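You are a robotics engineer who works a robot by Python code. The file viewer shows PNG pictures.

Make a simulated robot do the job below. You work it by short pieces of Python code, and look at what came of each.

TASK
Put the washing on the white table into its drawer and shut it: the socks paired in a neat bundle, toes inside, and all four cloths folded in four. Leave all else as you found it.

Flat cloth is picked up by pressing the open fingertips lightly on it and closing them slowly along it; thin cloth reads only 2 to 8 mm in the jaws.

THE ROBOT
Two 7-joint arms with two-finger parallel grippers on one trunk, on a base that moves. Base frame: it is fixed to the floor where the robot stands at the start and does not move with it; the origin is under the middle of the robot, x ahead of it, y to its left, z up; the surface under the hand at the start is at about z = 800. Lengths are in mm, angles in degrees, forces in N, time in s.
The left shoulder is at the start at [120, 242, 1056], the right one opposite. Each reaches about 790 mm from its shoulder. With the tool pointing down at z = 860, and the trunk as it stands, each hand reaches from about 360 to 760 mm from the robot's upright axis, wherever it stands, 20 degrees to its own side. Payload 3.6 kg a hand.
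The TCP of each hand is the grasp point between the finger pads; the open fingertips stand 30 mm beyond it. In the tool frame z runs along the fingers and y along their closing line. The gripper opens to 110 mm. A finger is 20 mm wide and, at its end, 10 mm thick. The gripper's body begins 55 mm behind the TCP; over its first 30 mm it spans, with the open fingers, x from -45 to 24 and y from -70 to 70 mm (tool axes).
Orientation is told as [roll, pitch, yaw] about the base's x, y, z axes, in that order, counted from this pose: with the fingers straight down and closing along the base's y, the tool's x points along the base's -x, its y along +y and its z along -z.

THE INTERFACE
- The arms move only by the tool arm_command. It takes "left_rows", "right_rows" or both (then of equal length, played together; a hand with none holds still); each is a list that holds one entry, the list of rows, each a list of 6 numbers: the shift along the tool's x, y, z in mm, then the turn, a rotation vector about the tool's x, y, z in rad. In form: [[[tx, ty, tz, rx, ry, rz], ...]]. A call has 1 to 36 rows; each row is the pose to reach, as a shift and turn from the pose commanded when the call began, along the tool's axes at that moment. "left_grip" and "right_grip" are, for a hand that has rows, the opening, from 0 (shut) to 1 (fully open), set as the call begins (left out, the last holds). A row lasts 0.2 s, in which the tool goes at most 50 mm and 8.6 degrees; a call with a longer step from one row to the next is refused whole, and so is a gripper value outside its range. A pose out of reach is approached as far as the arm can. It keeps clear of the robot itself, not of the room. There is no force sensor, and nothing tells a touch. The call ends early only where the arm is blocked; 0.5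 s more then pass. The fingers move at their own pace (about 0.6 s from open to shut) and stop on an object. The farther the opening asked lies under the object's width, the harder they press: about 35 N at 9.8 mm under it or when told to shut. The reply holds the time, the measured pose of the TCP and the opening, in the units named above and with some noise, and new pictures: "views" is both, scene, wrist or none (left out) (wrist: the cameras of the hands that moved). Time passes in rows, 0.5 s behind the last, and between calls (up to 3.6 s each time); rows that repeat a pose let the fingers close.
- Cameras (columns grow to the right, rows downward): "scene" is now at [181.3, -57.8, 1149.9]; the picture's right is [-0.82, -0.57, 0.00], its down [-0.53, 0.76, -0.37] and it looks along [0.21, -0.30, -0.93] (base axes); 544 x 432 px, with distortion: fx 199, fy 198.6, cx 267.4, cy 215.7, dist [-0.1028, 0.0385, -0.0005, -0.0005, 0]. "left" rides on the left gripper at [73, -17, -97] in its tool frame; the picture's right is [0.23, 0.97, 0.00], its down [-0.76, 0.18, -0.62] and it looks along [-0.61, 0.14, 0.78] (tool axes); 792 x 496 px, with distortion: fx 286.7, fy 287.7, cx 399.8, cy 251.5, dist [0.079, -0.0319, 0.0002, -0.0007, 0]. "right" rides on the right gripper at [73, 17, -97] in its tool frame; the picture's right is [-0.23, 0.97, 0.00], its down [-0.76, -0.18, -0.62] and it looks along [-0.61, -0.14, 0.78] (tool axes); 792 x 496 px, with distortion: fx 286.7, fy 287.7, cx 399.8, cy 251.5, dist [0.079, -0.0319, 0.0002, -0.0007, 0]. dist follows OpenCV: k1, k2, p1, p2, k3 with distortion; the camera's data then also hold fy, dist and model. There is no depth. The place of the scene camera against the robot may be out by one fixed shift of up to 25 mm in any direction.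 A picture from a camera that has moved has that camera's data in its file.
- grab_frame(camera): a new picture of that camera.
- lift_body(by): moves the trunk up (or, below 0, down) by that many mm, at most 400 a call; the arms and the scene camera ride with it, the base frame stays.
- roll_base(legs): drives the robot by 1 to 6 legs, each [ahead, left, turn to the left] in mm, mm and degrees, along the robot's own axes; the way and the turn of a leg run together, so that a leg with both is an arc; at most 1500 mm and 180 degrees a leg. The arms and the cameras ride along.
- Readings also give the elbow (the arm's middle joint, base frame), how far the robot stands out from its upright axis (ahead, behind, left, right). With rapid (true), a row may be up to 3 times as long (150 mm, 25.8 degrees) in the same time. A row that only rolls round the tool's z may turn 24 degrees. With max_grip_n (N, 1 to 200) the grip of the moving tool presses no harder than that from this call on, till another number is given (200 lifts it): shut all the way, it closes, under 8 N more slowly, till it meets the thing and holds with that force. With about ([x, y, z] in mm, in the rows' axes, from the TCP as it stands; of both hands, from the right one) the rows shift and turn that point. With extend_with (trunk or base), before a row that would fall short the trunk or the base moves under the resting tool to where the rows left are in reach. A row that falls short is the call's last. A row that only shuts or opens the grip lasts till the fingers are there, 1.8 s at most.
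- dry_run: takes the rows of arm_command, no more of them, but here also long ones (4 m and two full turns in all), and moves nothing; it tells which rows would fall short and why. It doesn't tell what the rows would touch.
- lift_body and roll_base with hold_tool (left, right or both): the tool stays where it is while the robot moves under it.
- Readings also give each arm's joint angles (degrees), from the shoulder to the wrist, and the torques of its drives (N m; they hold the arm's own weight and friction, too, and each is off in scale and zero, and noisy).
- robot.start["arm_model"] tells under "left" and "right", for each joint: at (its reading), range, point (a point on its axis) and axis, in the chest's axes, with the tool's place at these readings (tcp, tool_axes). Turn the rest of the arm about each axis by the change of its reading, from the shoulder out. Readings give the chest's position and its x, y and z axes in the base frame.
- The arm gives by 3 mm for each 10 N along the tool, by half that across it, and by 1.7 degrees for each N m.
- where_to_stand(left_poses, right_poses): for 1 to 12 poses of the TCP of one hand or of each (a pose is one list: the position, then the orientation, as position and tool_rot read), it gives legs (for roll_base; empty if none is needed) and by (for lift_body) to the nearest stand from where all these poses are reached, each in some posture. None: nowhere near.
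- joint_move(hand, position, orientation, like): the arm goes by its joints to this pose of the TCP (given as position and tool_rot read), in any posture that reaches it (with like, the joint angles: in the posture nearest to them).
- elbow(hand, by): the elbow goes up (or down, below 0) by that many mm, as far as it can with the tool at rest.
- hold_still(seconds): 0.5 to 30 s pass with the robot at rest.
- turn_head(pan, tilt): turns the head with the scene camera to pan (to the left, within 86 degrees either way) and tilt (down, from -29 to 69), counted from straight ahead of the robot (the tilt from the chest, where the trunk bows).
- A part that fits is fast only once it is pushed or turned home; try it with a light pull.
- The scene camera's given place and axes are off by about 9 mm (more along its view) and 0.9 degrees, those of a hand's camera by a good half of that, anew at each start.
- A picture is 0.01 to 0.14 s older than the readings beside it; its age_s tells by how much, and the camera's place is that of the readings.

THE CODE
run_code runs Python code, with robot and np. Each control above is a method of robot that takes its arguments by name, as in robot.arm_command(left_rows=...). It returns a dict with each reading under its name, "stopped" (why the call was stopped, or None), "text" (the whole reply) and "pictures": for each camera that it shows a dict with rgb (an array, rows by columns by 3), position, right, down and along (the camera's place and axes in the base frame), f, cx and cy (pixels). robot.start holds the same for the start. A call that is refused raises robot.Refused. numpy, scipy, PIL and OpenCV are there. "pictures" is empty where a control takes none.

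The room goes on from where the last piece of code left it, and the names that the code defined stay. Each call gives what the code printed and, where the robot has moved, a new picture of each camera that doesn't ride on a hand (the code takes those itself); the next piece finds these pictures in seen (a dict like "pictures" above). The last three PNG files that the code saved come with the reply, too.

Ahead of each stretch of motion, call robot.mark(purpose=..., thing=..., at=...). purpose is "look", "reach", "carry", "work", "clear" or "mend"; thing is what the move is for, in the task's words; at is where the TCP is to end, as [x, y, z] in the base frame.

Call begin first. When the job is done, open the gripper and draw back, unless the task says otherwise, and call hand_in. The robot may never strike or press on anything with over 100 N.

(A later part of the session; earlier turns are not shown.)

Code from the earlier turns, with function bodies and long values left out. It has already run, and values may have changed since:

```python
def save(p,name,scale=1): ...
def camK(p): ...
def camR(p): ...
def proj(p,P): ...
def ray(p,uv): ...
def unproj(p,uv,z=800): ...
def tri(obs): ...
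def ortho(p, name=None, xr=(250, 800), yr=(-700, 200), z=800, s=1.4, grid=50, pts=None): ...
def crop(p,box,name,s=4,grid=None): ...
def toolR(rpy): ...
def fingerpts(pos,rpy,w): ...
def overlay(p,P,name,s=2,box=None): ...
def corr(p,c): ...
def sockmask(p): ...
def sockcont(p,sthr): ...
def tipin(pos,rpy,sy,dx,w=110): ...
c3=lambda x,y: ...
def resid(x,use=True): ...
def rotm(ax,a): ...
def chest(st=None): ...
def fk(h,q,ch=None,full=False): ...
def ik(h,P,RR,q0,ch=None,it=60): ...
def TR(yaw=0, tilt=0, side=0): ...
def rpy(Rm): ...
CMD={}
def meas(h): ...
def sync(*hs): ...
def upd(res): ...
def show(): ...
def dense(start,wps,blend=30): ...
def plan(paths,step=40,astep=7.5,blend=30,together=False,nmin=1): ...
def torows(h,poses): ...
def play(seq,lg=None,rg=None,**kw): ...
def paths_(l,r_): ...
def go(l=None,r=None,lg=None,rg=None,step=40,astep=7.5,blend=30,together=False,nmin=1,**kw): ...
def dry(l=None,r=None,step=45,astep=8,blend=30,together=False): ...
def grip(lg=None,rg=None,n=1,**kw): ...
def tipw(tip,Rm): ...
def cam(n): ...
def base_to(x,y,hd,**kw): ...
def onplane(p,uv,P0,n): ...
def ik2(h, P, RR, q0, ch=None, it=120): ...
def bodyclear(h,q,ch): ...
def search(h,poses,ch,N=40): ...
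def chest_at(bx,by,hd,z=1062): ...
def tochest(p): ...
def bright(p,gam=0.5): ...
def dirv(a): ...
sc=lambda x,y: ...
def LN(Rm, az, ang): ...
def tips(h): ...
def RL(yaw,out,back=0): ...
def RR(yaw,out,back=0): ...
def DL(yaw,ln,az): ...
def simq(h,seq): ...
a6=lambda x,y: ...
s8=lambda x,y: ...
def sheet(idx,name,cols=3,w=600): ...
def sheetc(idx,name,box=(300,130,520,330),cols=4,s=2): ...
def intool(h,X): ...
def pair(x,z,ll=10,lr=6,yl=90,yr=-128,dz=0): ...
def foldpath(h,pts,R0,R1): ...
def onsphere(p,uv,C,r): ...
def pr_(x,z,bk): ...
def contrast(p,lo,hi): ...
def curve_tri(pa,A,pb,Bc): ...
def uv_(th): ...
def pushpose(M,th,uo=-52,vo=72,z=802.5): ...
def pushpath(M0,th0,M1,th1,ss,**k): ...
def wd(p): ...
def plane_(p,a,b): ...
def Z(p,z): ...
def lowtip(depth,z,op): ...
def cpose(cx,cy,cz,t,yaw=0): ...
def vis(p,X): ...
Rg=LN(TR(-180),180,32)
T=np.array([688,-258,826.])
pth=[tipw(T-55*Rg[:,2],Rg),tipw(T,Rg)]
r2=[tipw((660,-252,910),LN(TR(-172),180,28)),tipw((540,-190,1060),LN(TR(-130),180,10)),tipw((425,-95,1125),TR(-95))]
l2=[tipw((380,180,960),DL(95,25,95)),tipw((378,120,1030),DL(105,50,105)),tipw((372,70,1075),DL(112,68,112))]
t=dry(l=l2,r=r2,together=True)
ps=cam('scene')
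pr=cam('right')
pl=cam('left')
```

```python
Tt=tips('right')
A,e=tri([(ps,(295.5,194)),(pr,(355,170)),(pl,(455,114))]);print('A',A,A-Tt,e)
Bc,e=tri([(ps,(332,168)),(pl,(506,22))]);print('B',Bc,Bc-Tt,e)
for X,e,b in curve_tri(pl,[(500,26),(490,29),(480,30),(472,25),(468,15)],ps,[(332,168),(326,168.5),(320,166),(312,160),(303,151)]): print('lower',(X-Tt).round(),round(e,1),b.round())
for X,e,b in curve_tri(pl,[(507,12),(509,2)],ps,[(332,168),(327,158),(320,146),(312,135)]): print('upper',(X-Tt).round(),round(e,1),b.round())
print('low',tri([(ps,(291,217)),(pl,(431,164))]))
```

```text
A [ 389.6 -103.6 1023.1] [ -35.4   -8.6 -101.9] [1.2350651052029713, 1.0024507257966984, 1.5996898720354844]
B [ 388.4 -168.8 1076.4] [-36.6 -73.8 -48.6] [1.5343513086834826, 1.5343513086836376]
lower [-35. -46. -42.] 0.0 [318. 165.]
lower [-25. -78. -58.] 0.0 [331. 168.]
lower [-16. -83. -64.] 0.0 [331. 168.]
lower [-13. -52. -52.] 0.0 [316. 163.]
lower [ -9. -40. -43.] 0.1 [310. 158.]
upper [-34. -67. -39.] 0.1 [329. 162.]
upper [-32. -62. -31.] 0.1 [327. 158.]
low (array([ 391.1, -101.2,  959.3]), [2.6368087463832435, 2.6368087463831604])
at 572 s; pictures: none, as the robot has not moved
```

```python
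r2=[tipw((425,-95,1125),TR(-160)),tipw((425,-95,1125),TR(-228))]
t=dry(r=r2)
if 'every row' in t:
    robot.mark(purpose='work',thing='red checked cloth',at=[float(x) for x in r2[-1][0]])
    go(r=r2,astep=8.3,max_grip_n=25)
    upd(robot.hold_still(seconds=1.0))
    show()
    ps=cam('scene');pr=cam('right');pl=cam('left')
    crop(ps,(200,115,340,235),'a.png',s=7,grid=10)
    crop(pl,(300,0,560,260),'c.png',s=3.8,grid=20)
```

```text
18 rows: every row is in reach
l [ 365.6   98.  1086.2] [  1.4  67.8 113.2] w 36.0 d [ 4.   2.2 -0. ] q [ 118.   58. -109.  130.  -92.   16.   -0.] el [ 169.  517. 1200.]
r [ 424.2  -94.1 1153.7] [  0.    0.3 132.2] w 2.7 d [-0.8  0.9 -1.3] q [ 118.   24.  -80.   84. -130.  141.   57.] el [ 278. -321. 1244.]
t 576.5 base [-90.9, 22.5, 0.2] chest [-26.0, 22.7, 1154.5] out [571.0, 324.0, 561.0, 415.0]
at 577 s; pictures: scene, a.png, c.png
```

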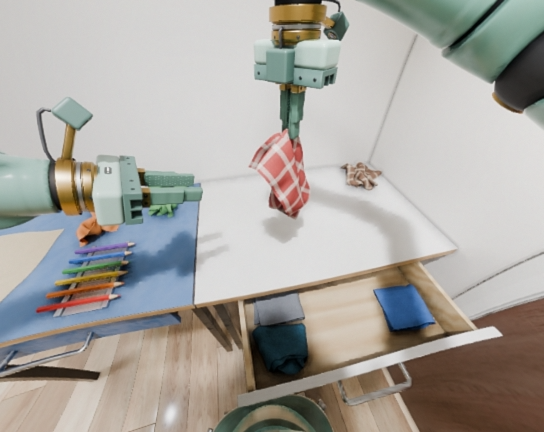

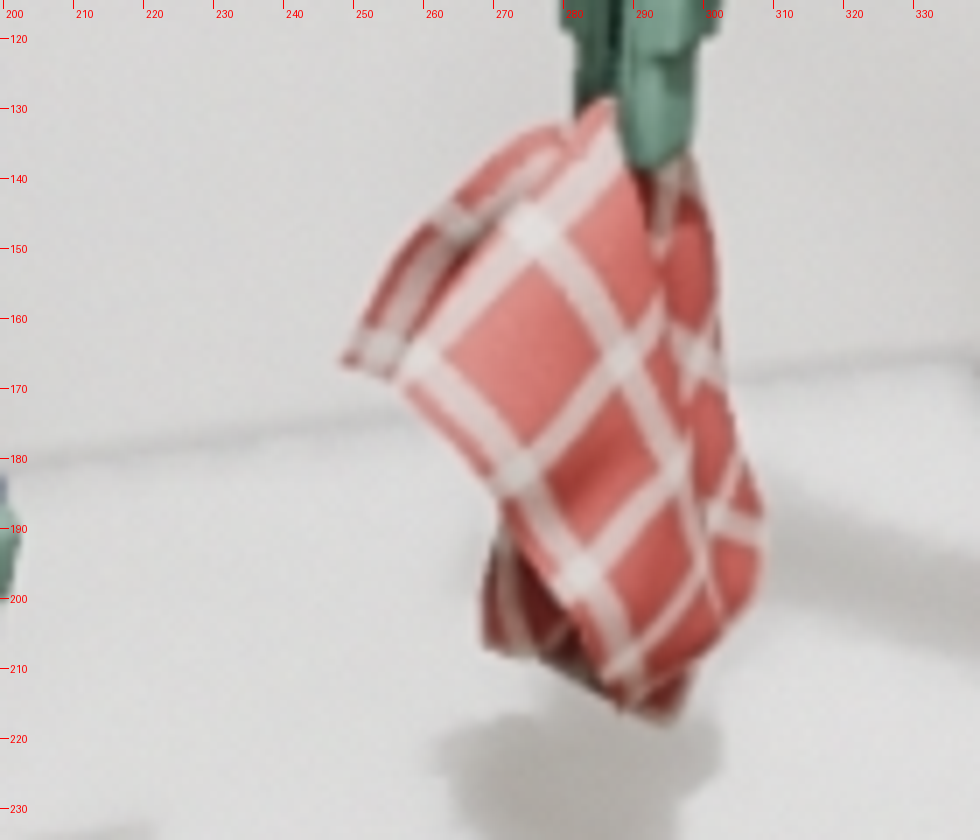

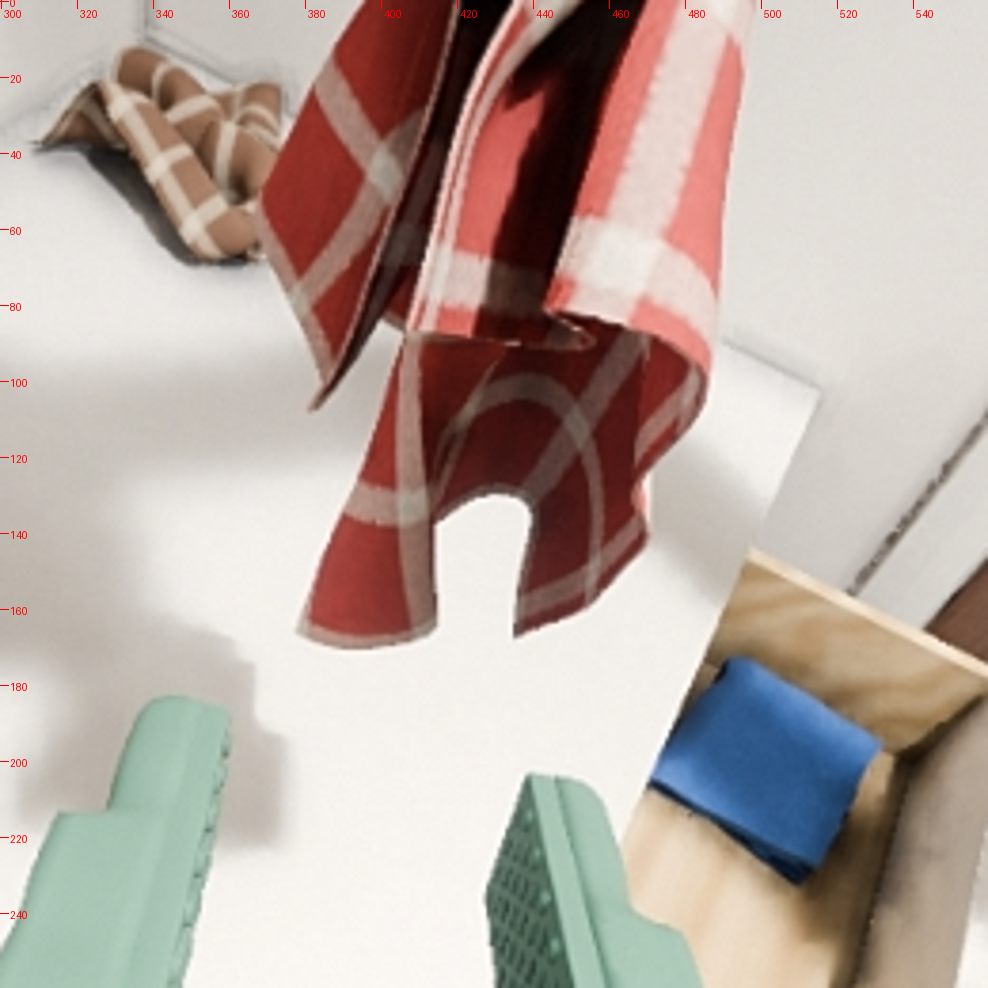

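```python
Bc,e=tri([(ps,(248.5,166)),(pl,(407,86))]);print('B',Bc,intool('left',Bc),e)
for X,e,b in curve_tri(pl,[(412,62),(416,42),(424,20),(435,2)],ps,[(248.5,166),(253,158),(259,149),(266,141),(275,134),(281,132)]): print('upper',intool('left',X).round(),round(e,1),b.round())
for X,e,b in curve_tri(pl,[(417,88),(428,89),(440,91),(452,91)],ps,[(248.5,166),(255,168.5),(262,171),(275,176)]): print('lower',intool('left',X).round(),round(e,1),b.round())
X,e=tri([(ps,(256,169)),(pl,(443,81))]);print('pleat',intool('left',X),e)
X,e=tri([(ps,(269,206)),(pl,(382,107))]);print('A',intool('left',X),e)
crop(pl,(390,20,500,130),'c.png',s=8,grid=10)
```

```text
B [ 414.9  -18.6 1078.4] [ 40.2  -2.1 120.3] [0.9364602915869766, 0.9364602915871164]
upper [ 53.  -2. 124.] 0.1 [252. 159.]
upper [ 63.  -2. 128.] 0.1 [256. 154.]
upper [ 73.  -0. 130.] 0.0 [259. 149.]
upper [ 82.   4. 132.] 0.0 [262. 145.]
lower [ 42.   4. 116.] 0.2 [248. 166.]
lower [ 43.  11. 119.] 0.0 [252. 167.]
lower [ 40.  22. 142.] 0.0 [265. 172.]
lower [ 42.  31. 145.] 0.0 [270. 174.]
pleat [ 46.5  19.8 122. ] [2.2030239980538613, 2.20302399805379]
A [-18.3  -1.4 196.3] [29.545688227210253, 29.545688227210075]
at 577 s; pictures: c.png
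```

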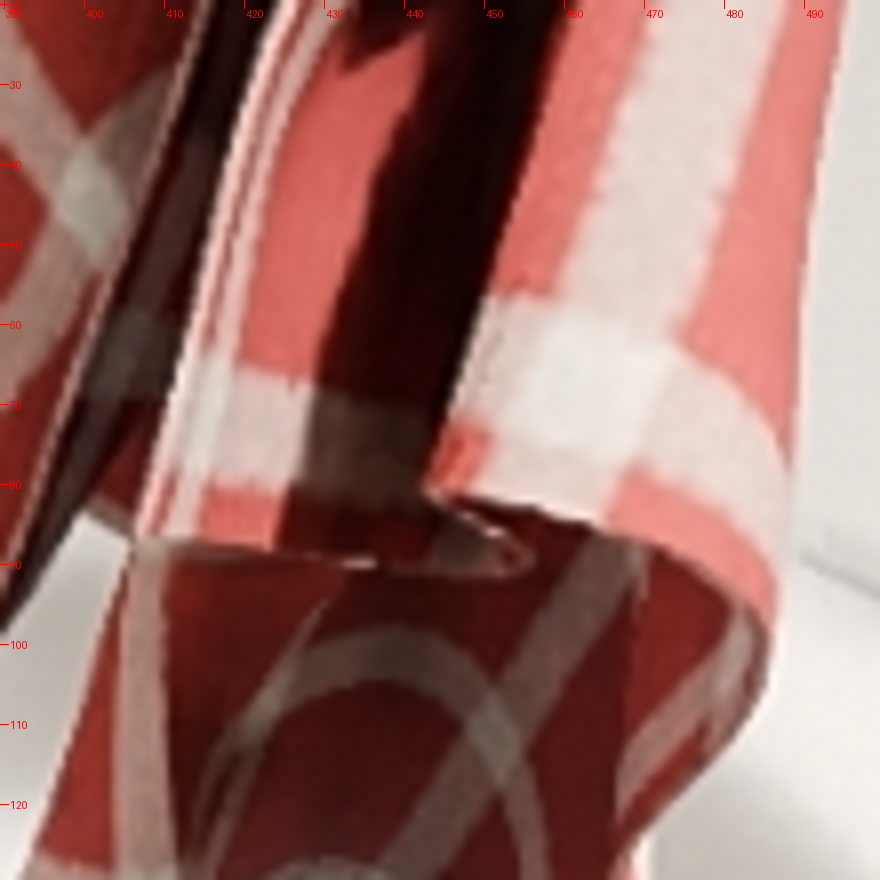

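```python
Rg=DL(90,68,90)
T=Bc+19*Rg[:,2]+10*Rg[:,0]+1.5*Rg[:,1]
pre=T-42*Rg[:,2]
t=dry(l=[tipw(pre,Rg),tipw(T,Rg)])
if 'every row' in t:
    robot.mark(purpose='reach',thing='red checked cloth',at=[float(x) for x in tipw(T,Rg)[0]])
    go(l=[tipw(pre,Rg)],lg=24,max_grip_n=25,step=30)
    show()
    ps=cam('scene');pl=cam('left')
    crop(ps,(200,115,340,235),'a.png',s=7,grid=10)
    crop(pl,(300,20,540,260),'c.png',s=4,grid=20)
    print(proj(pl,Bc[None]),proj(ps,Bc[None]))
```

```text
5 rows: every row is in reach
l [ 416.7   27.5 1107.7] [ 1.2 68.1 91.1] w 24.1 d [3.3 0.7 0.2] q [100.  39. -84. 100. -56.  46. -61.] el [ 252.  439. 1152.]
r [ 424.1  -94.1 1153.9] [  0.    0.3 132.2] w 2.7 d [-0.9  0.9 -1.1] q [ 118.   24.  -80.   84. -130.  141.   57.] el [ 278. -321. 1244.]
t 578.0 base [-90.9, 22.5, 0.2] chest [-26.1, 22.6, 1154.5] out [571.0, 324.0, 482.0, 415.0]
[[394.1 210.9]] [[248.7 165.4]]
at 578 s; pictures: scene, a.png, c.png
```

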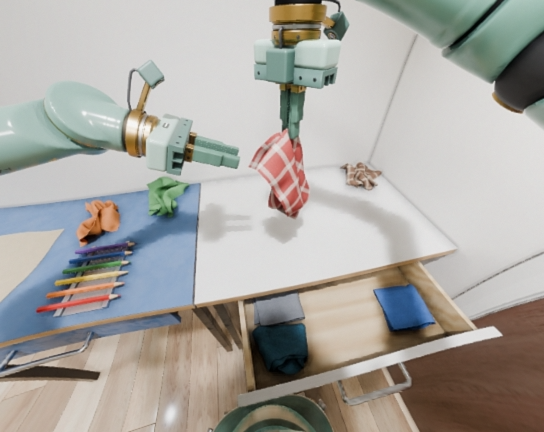

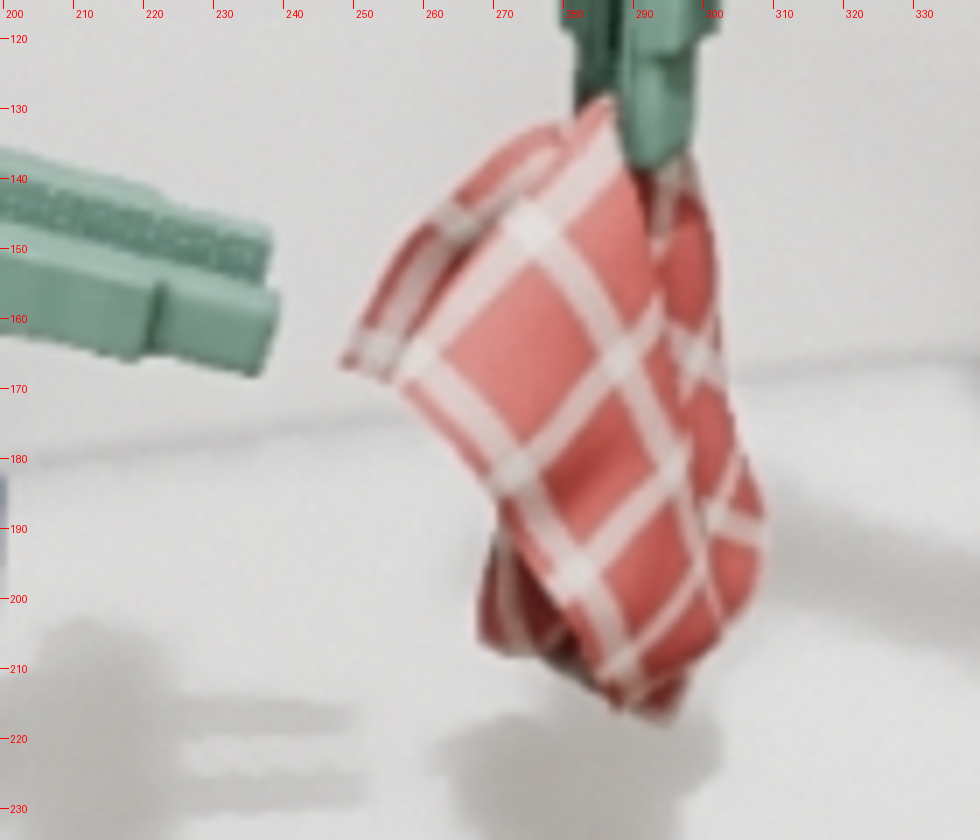

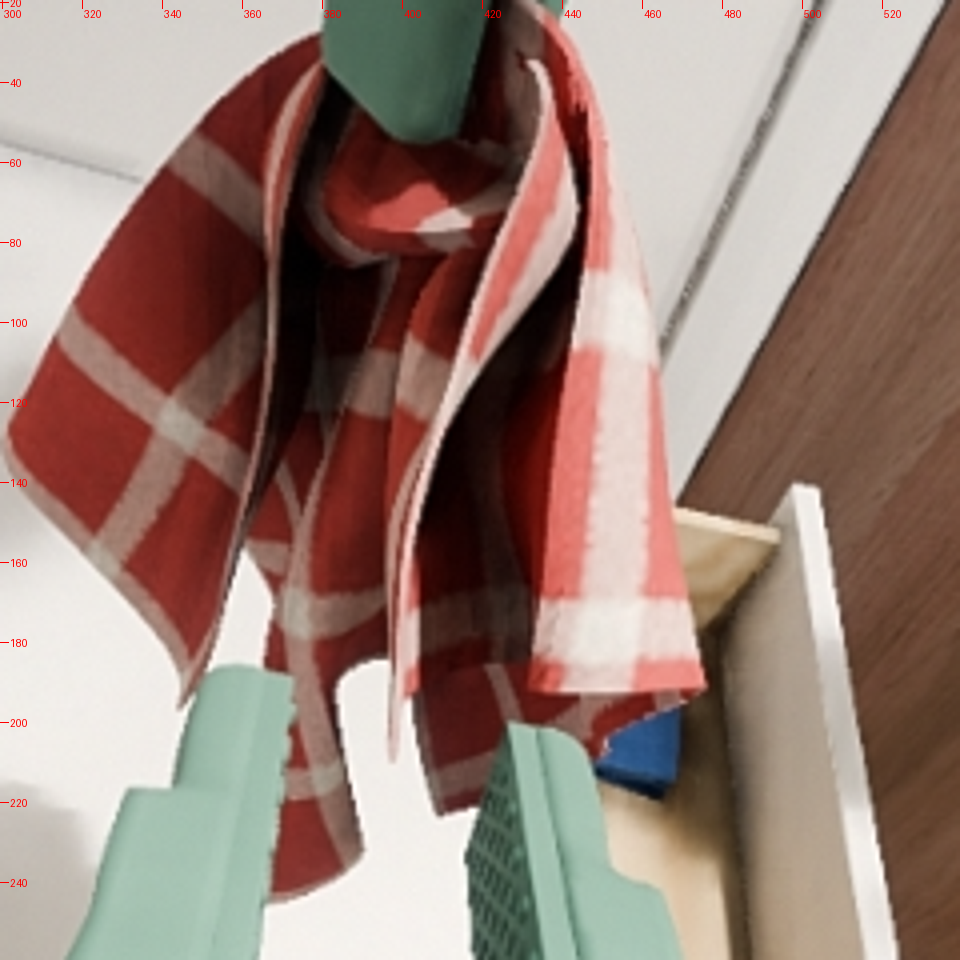

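```python
go(l=[tipw(T,Rg)],step=22)
grip(lg=0,max_grip_n=25)
show()
ps=cam('scene');pl=cam('left')
crop(ps,(200,115,340,235),'a.png',s=7,grid=10)
crop(pl,(300,40,540,280),'c.png',s=4,grid=20)
```

```text
l [ 417.1  -10.3 1092.7] [ 1.5 68.1 91.5] w 1.8 d [3.7 1.8 0.9] q [ 99.  33. -86.  98. -58.  41. -58.] el [ 266.  413. 1146.]
r [ 425.6  -94.1 1154.7] [  0.    0.3 132.2] w 2.7 d [ 0.6  0.9 -0.3] q [ 118.   24.  -80.   83. -130.  141.   56.] el [ 278. -321. 1244.]
t 580.6 base [-90.9, 22.5, 0.2] chest [-25.9, 22.6, 1154.5] out [572.0, 324.0, 454.0, 415.0]
at 581 s; pictures: scene, a.png, c.png
```

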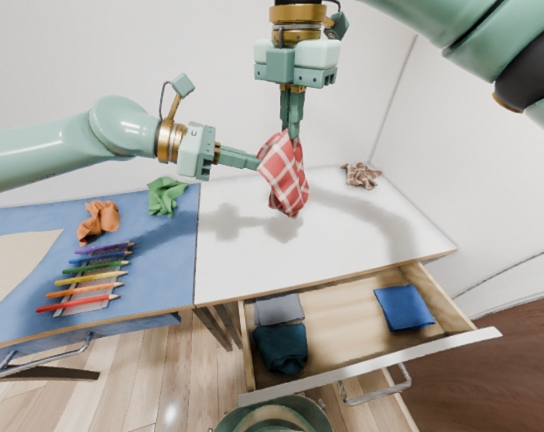

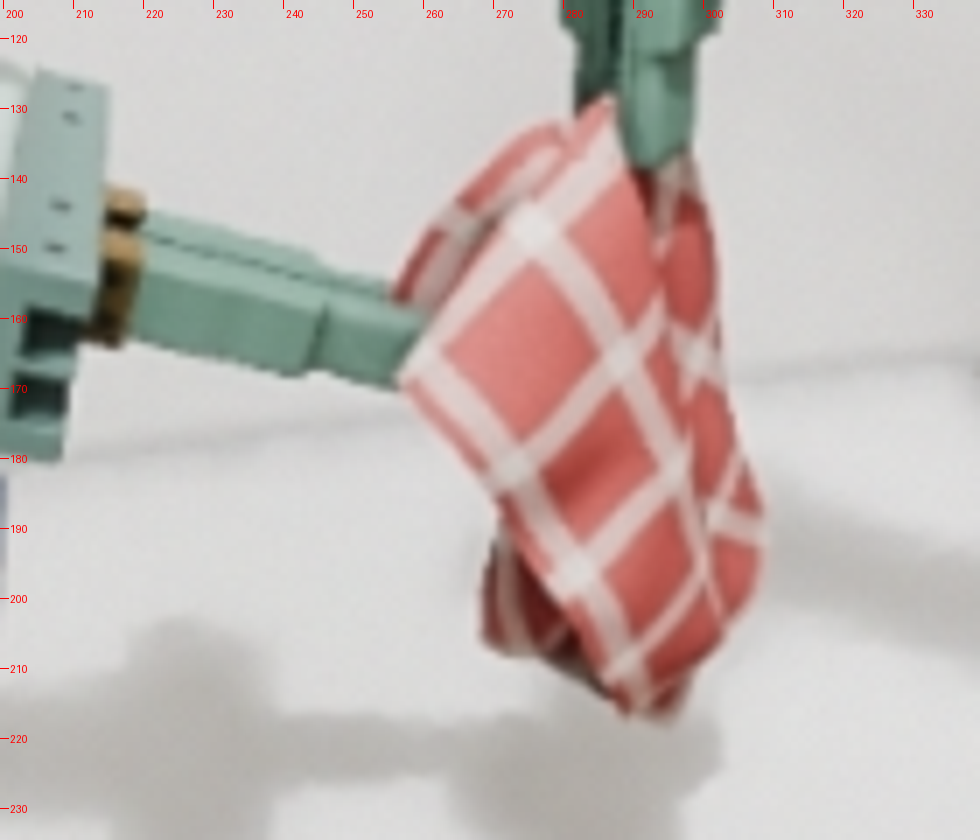

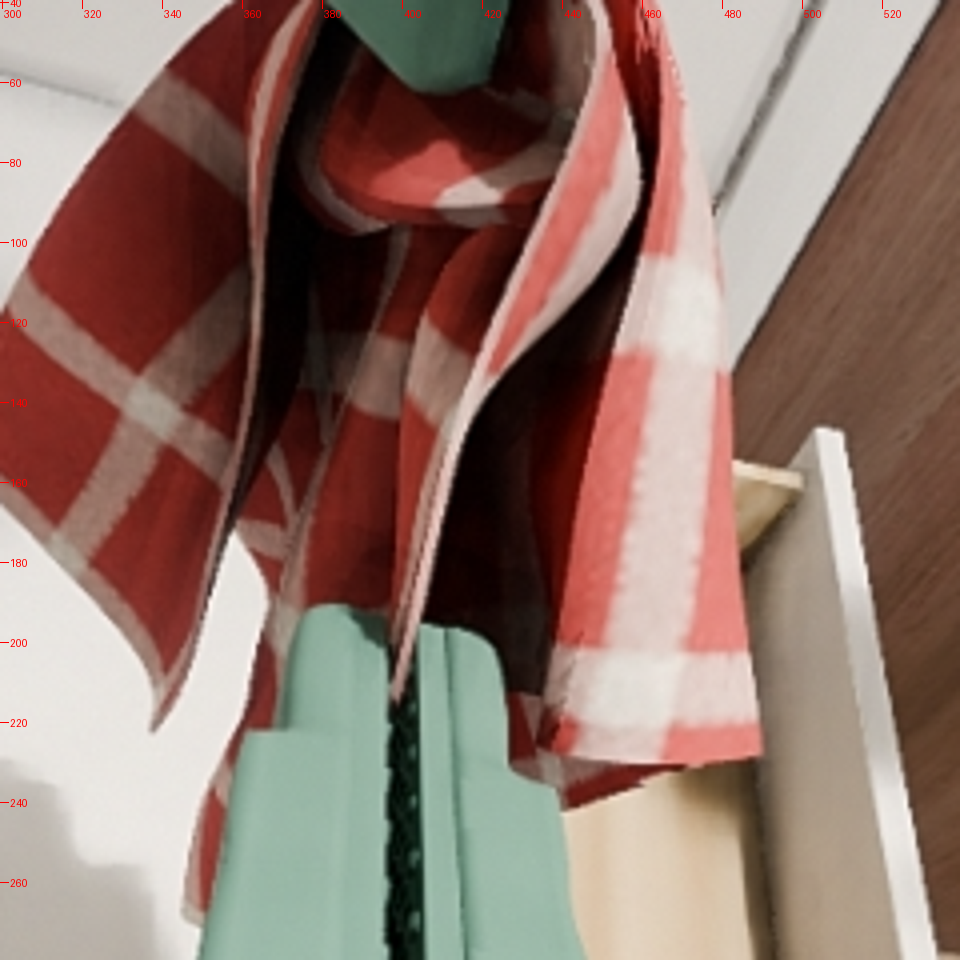

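```python
l1=[tipw((414,-24,1135),DL(92,52,92))]
r1=[tipw((425,-95,1168),TR(-222))]
l2=[tipw((408,20,1160),DL(96,25,96)),tipw((400,55,1168),DL(100,-8,100))]
r2=[tipw((420,-150,1150),DL(-175,20,-100)),tipw((392,-130,1030),DL(-100,68,-100))]
t=dry(l=l1+l2,r=r1+r2,together=True)
if 'every row' in t:
    robot.mark(purpose='carry',thing='red checked cloth',at=[float(v) for v in l2[-1][0]])
    go(l=l1,r=r1,max_grip_n=25,step=30)
    grip(rg=36,max_grip_n=25)
    go(l=l2,r=r2,together=True,astep=8.3)
    upd(robot.hold_still(seconds=1.0))
    show()
    ps=cam('scene'); pl=cam('left'); pr=cam('right')
    crop(ps,(160,90,320,290),'a.png',s=5,grid=10)
    crop(bright(pl,0.8),(280,0,540,260),'b.png',s=3.6,grid=20)
    crop(bright(pr,0.8),(240,0,520,280),'c.png',s=3.4,grid=20)
```

```text
21 rows: every row is in reach
l [ 402.6   51.9 1199.6] [  0.3  -7.7 100. ] w 1.9 d [1.9 1.  1.9] q [ 147.    0. -120.   66.  -80.  118.  -68.] el [ 215.  243. 1366.]
r [ 387.1 -157.4 1042.6] [  0.6  67.9 -99.5] w 35.9 d [-0.1 -0.   1.4] q [ 53.  63. -38. 113. -75.  63. -68.] el [ 120. -488. 1049.]
t 588.1 base [-90.9, 22.5, 0.2] chest [-26.2, 22.0, 1154.3] out [557.0, 324.0, 306.0, 588.0]
at 588 s; pictures: scene, a.png, b.png, c.png
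```

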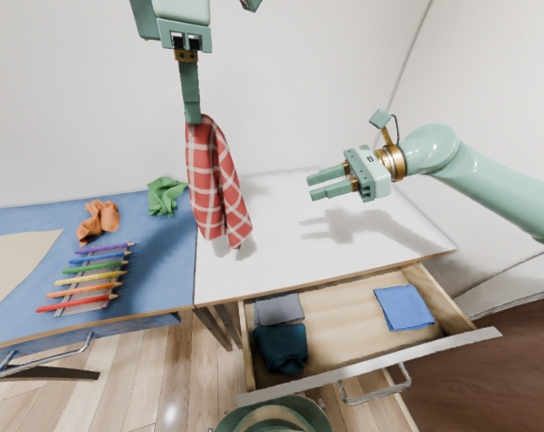

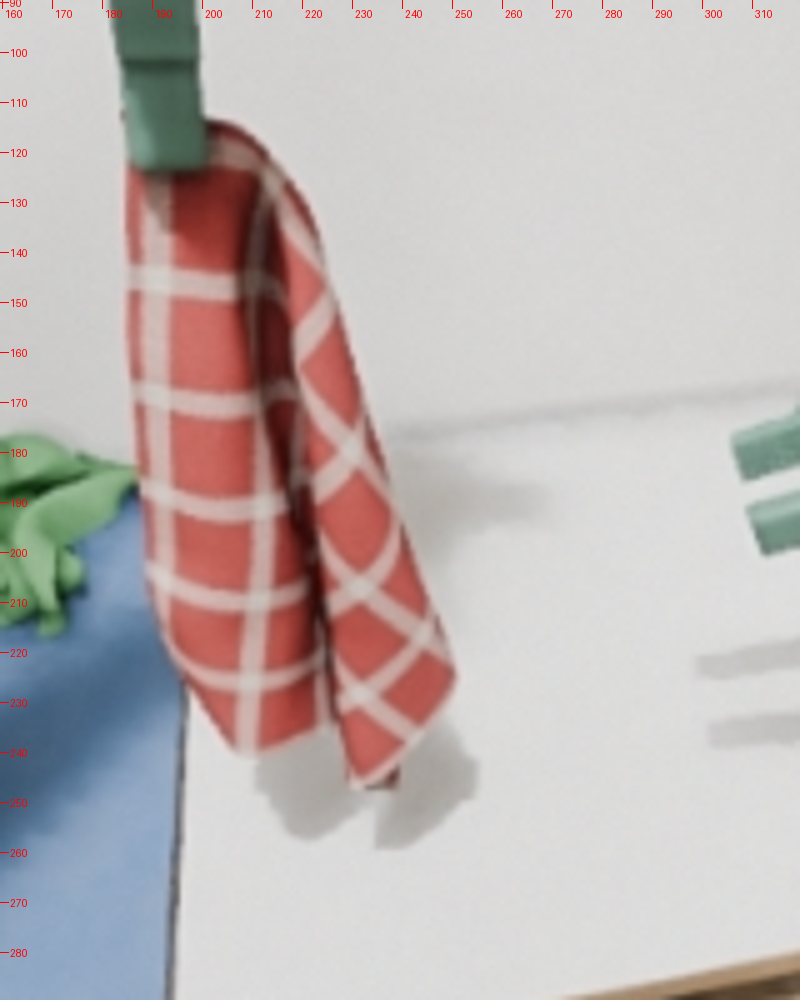

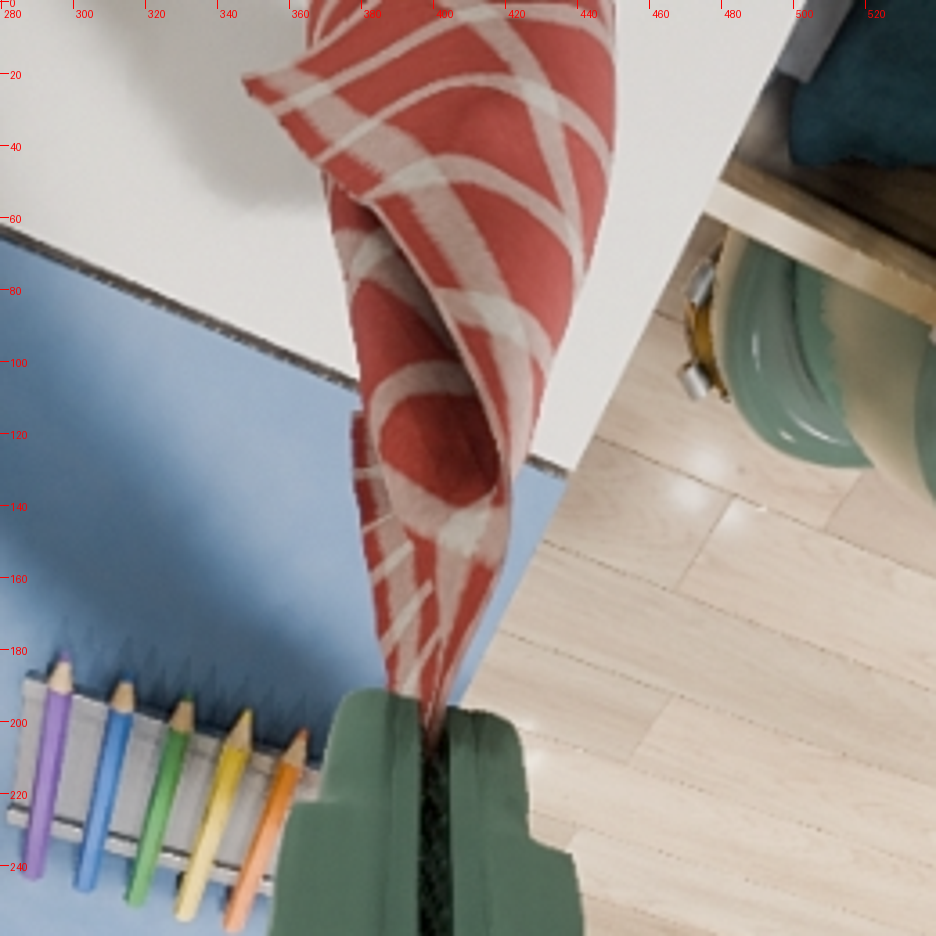

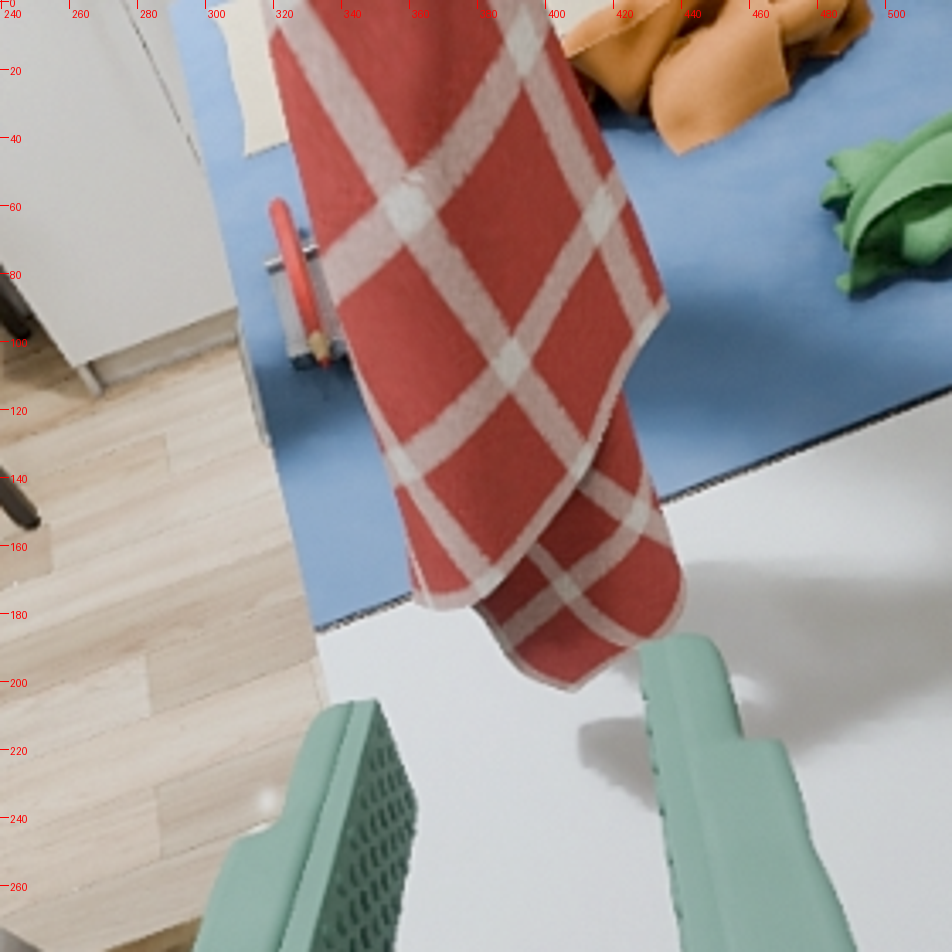

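```python
Tt=tips('left')
A,e=tri([(pl,(347,21)),(pr,(435,88))]);print('A',A,A-Tt,e, proj(ps,A[None]))
for X,e,b in curve_tri(pr,[(424,106),(412,135),(392,162),(372,178)],pl,[(347,21),(362,17),(375,8),(385,0)]): print('lower',(X-Tt).round(),round(e,1),b.round())
for X,e,b in curve_tri(pr,[(428,70),(420,50),(409,25),(399,3)],pl,[(347,21),(356,32),(368,45),(383,56),(400,80)]): print('upper',(X-Tt).round(),round(e,1),b.round())
print(tri([(ps,(250.5,225)),(pr,(410,135))]),tri([(ps,(231,247)),(pr,(368,179))]),tri([(ps,(238,247)),(pr,(408,202))]))
```

```text
A [461.6  32.4 980. ] [  61.6  -22.6 -188. ] [1.235659607702946, 1.2356596077029662] [[227.6 195.1]]
lower [  49.  -30. -196.] 0.0 [364.  16.]
lower [  34.  -43. -211.] 2.9 [385.   0.]
lower [  22.  -40. -236.] 15.7 [385.   0.]
lower [   9.  -42. -241.] 28.5 [385.   0.]
upper [  57.  -26. -169.] 0.0 [348.  23.]
upper [  52.  -28. -151.] 0.0 [352.  28.]
upper [  46.  -30. -132.] 0.0 [358.  35.]
upper [  41.  -32. -117.] 0.0 [364.  41.]
(array([414.1,  -2. , 949.9]), [21.24609518396663, 21.24609518396656]) (array([374.1,  39.1, 899.3]), [0.6595707330291918, 0.659570733029352]) (array([410.9,  27.6, 848.2]), [0.5771409927082737, 0.5771409927082072])
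at 588 s; pictures: none, as the robot has not moved
```

```python
Rg=DL(-84,68,-84)
Ap=np.array([415-44.5,50-49,980.])
l2=[tipw((408,52,1168),DL(44,-8,44)),tipw((415,50,1168),DL(-12,-8,-12))]
r2=[tipw(Ap-75*Rg[:,2]+10*Rg[:,0],Rg)]
t=dry(l=l2,r=r2)
if 'every row' in t:
    robot.mark(purpose='reach',thing='red checked cloth',at=[float(v) for v in tipw(Ap,Rg)[0]])
    go(l=l2,r=r2,astep=7.5,max_grip_n=25)
    upd(robot.hold_still(seconds=1.5))
    pr0=cam('right')
    upd(robot.hold_still(seconds=0.5))
    show()
    ps=cam('scene'); pl=cam('left'); pr=cam('right')
    crop(ps,(170,150,310,290),'a.png',s=6,grid=10)
    sheetc([pr0,pr],'b.png',box=(300,60,500,260),cols=2,s=3)
    crop(bright(pr,0.8),(300,60,500,260),'c.png',s=4.5,grid=20)
```

```text
15 rows: every row is in reach
l [ 413.9   52.2 1198. ] [ -0.1  -7.8 -11.9] w 1.9 d [3.  1.3 0.3] q [ 144.   10. -110.   77.  -84.  104. -165.] el [ 226.  294. 1361.]
r [ 379.8  -92.8 1028.5] [  0.4  67.9 -83.8] w 35.9 d [-0.5 -0.7 -0.1] q [ 60.  50. -46. 106. -78.  75. -78.] el [ 176. -440. 1030.]
t 597.9 base [-90.9, 22.5, 0.2] chest [-25.6, 22.4, 1155.1] out [544.0, 324.0, 343.0, 544.0]
at 598 s; pictures: scene, a.png, b.png, c.png
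```

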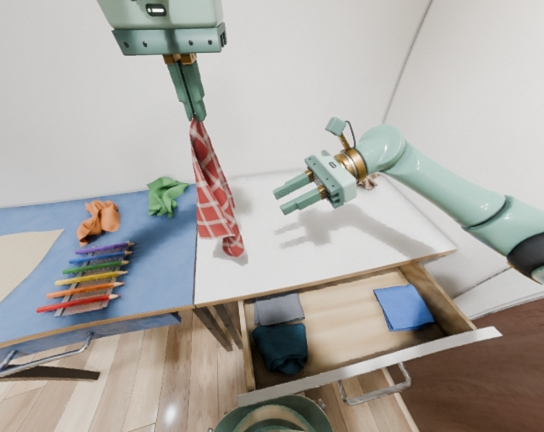

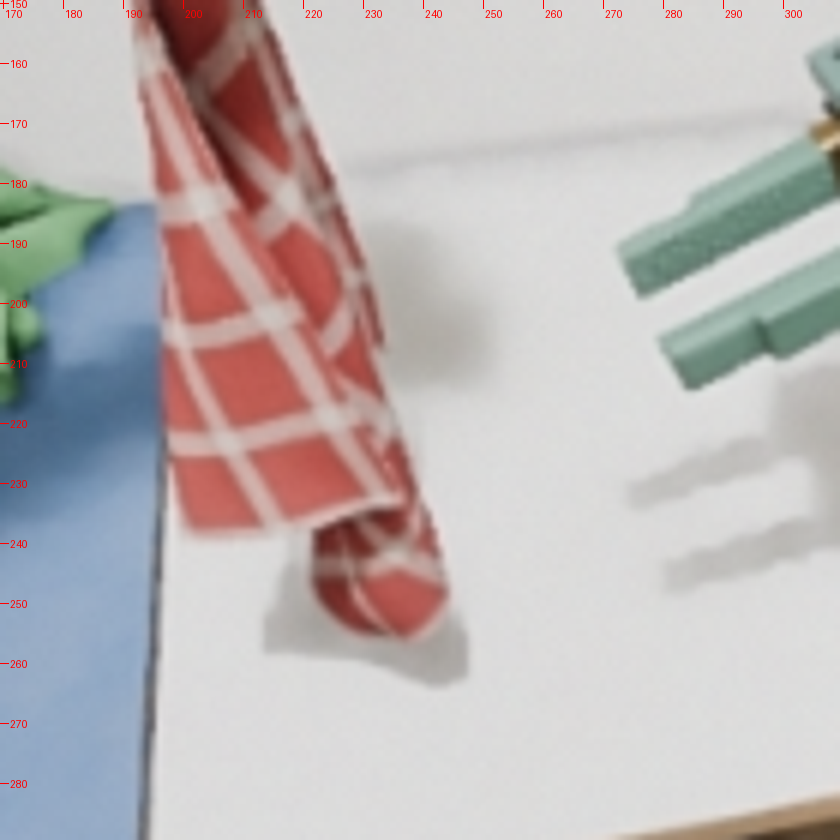

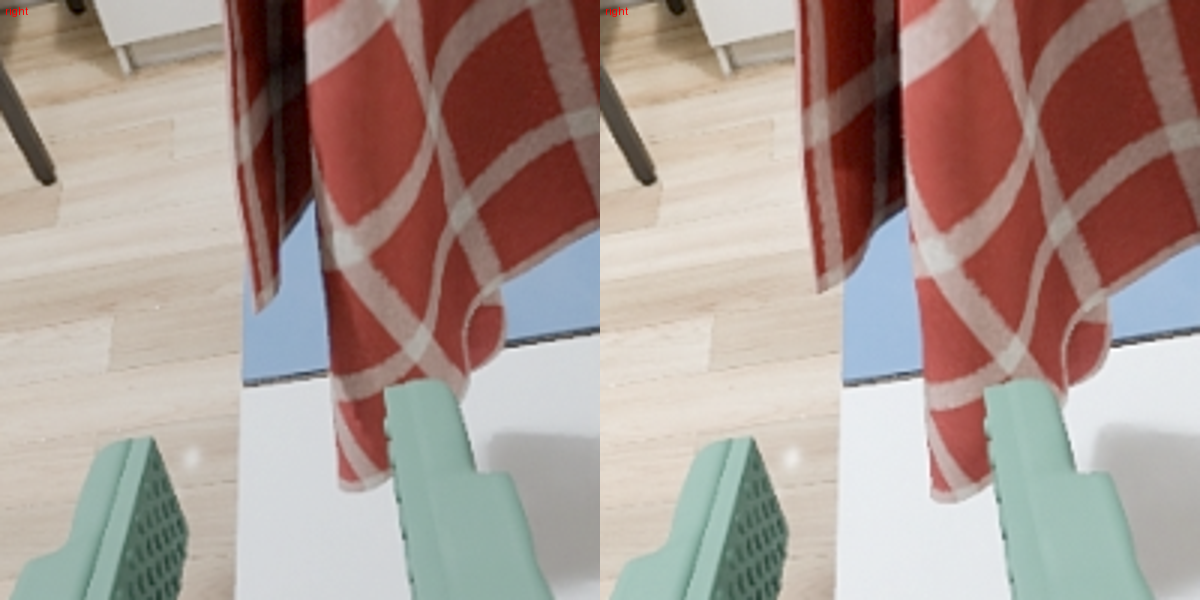

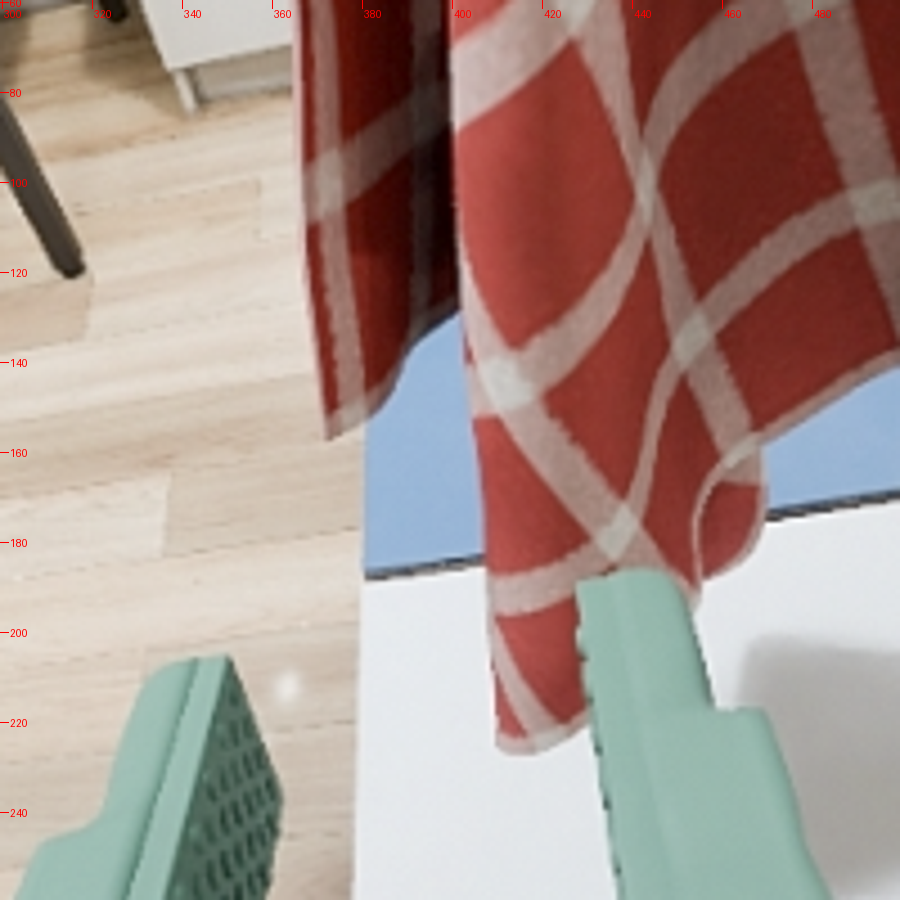

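```python
A,e=tri([(ps,(236,233.5)),(pr,(372.5,157))]);print('A',A,intool('right',A),e,proj(pl,A[None]))
for X,e,b in curve_tri(pr,[(381,152),(390,139),(400,129)],ps,[(236,233.5),(228,234),(221,237),(210,238),(200,238)]): print('lower',intool('right',X).round(),round(e,1),b.round())
for X,e,b in curve_tri(pr,[(369,130),(366,100),(365,70)],ps,[(236,233.5),(229,219),(220,202),(211,186),(203,170)]): print('upper',intool('right',X).round(),round(e,1),b.round())
X,e=tri([(ps,(236,255)),(pr,(415,226))]);print('tip',intool('right',X),e)
crop(bright(pl,0.8),(280,0,500,200),'b.png',s=4,grid=20)
```

```text
A [349.4  21.9 976.3] [ -4.5 -18.2 128.3] [2.38643775759135, 2.3864377575913727] [[366.1 -25.3]]
lower [ -6. -12. 145.] 0.0 [228. 234.]
lower [ -6.  -5. 172.] 0.0 [215. 238.]
lower [ -5.   5. 191.] 0.0 [207. 238.]
upper [ 18. -13. 123.] 0.1 [231. 223.]
upper [ 36.  -9. 120.] 0.1 [227. 215.]
upper [ 52.  -4. 118.] 0.0 [223. 208.]
tip [-98.    0.9 172.8] [2.308795601663778, 2.3087956016637072]
at 598 s; pictures: b.png
```

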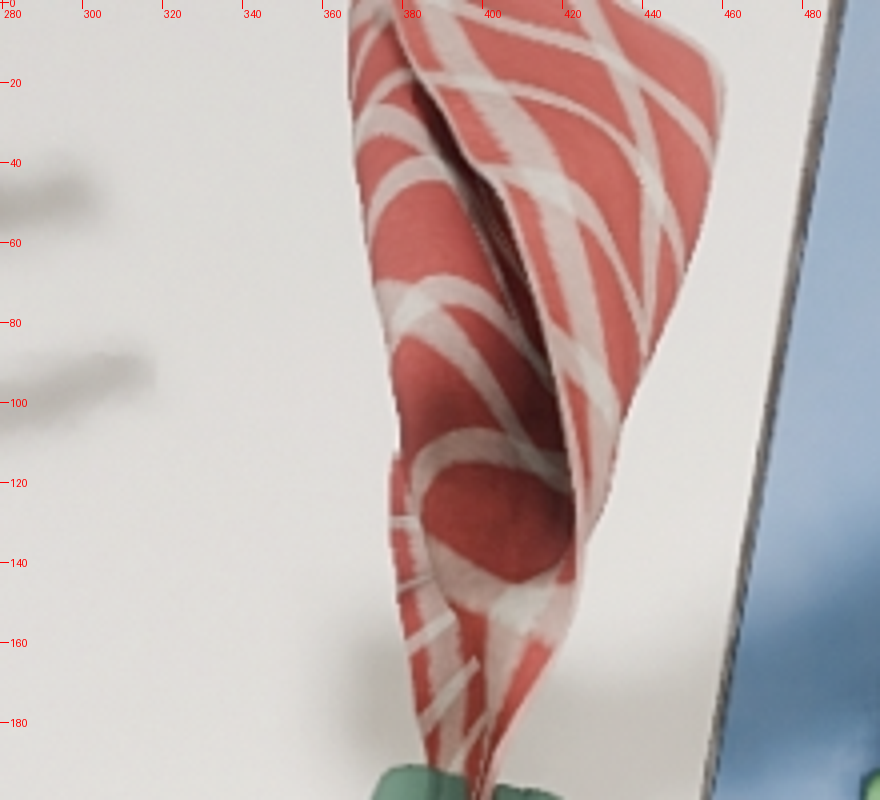

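```python
P,Rg=CMD['right']
go(r=[(P+Rg@np.array([3,-14,72]),Rg)],rg=26,max_grip_n=25,step=28)
pr0=cam('right')
upd(robot.hold_still(seconds=0.5))
ps=cam('scene'); pr=cam('right')
crop(ps,(190,180,290,270),'a.png',s=8,grid=10)
sheetc([pr0,pr],'b.png',box=(300,90,470,260),cols=2,s=4)
crop(bright(pr,0.8),(320,120,450,260),'c.png',s=6,grid=10)
```

```text
at 601 s; pictures: scene, a.png, b.png, c.png
```

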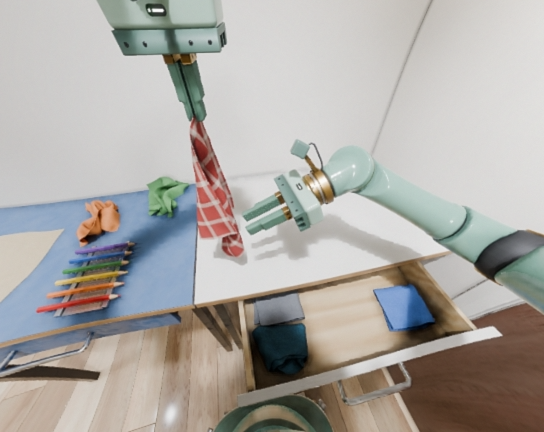

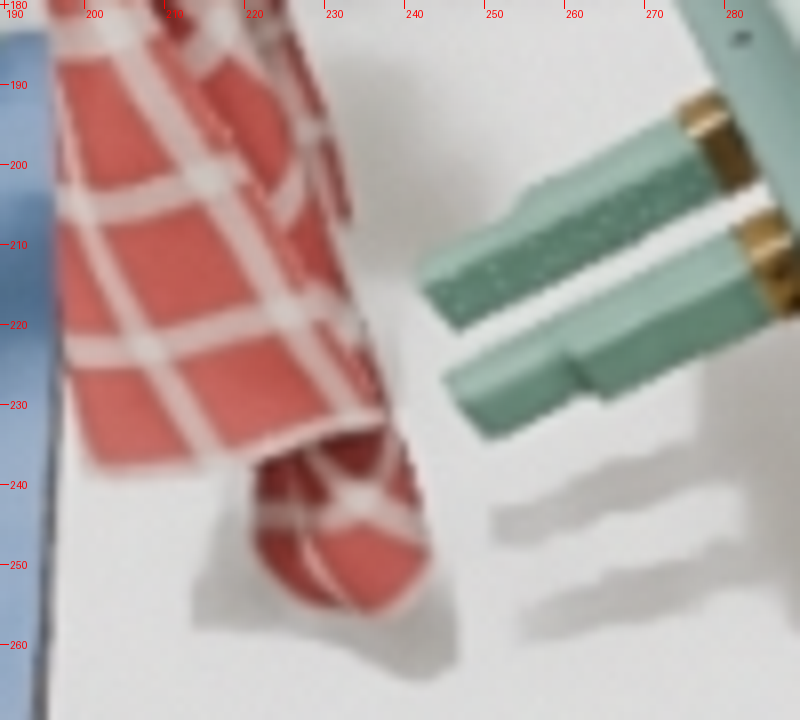

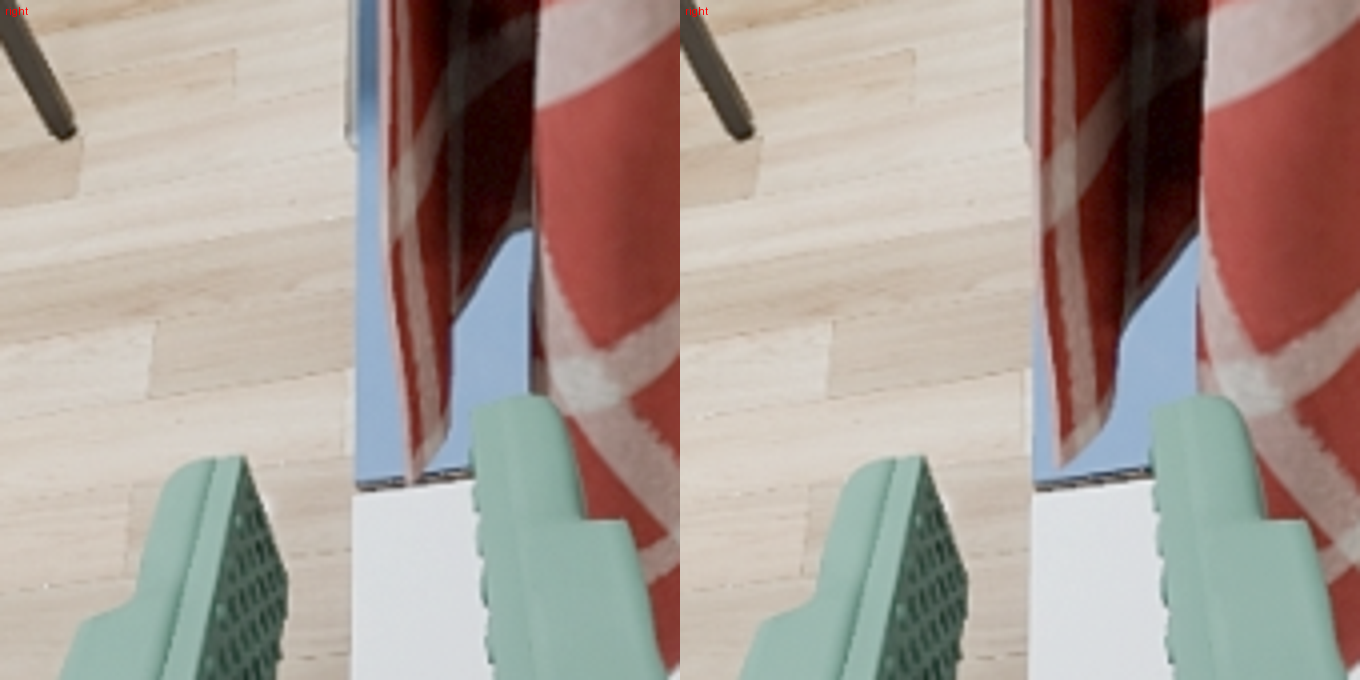

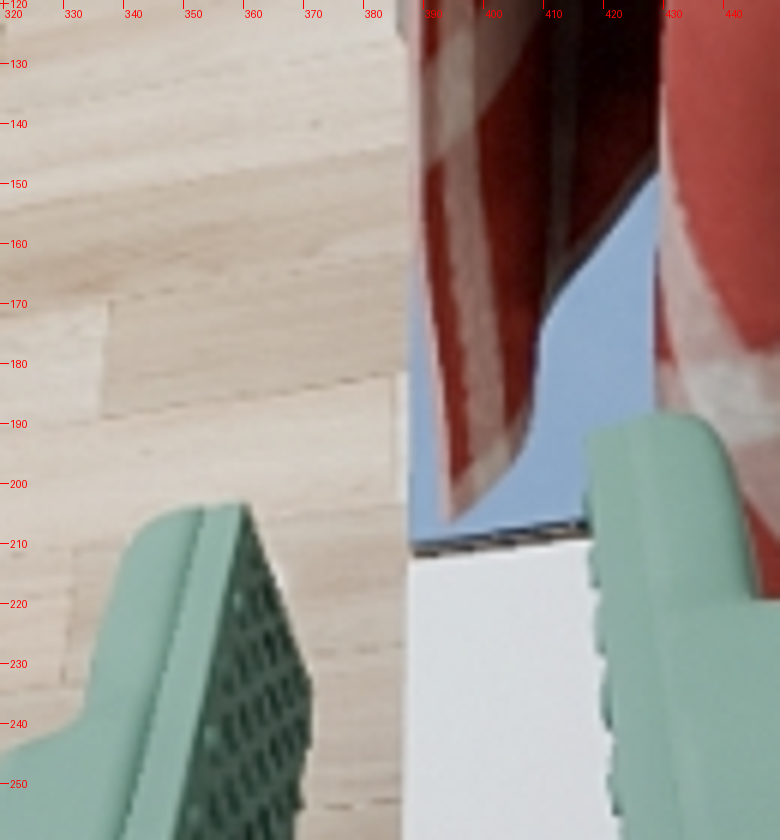

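```python
A,e=tri([(ps,(237.5,232)),(pr,(394.5,206))]);a=intool('right',A);print(a,e)
P,Rg=CMD['right']
d=np.array([a[0]+10,a[1]+3.5,a[2]-30+20.])
d[1]=np.clip(d[1],0,5);print(d)
go(r=[(P+Rg@(d*[1,1,0.35]),Rg),(P+Rg@d,Rg)],step=22,blend=5)
grip(rg=0,max_grip_n=25)
show()
ps=cam('scene'); pr=cam('right')
crop(ps,(190,180,290,270),'a.png',s=8,grid=10)
crop(bright(pr,0.8),(320,120,470,270),'c.png',s=6,grid=10)
```

```text
[-8.5 -1.9 53.3] [2.138931937460448, 2.1389319374604807]
[ 1.5  1.6 43.3]
l [ 413.9   52.3 1198. ] [ -0.1  -7.8 -11.9] w 1.9 d [3.  1.4 0.3] q [ 144.   10. -110.   77.  -84.  104. -165.] el [ 226.  294. 1361.]
r [355.4  13.4 989. ] [  1.3  67.9 -83.2] w 0.0 d [-1.2 -1.2 -0.6] q [ 59.  37. -55. 110. -90.  62. -63.] el [ 204. -388.  992.]
t 603.8 base [-90.9, 22.5, 0.2] chest [-25.6, 22.5, 1155.1] out [544.0, 324.0, 344.0, 486.0]
at 604 s; pictures: scene, a.png, c.png
```

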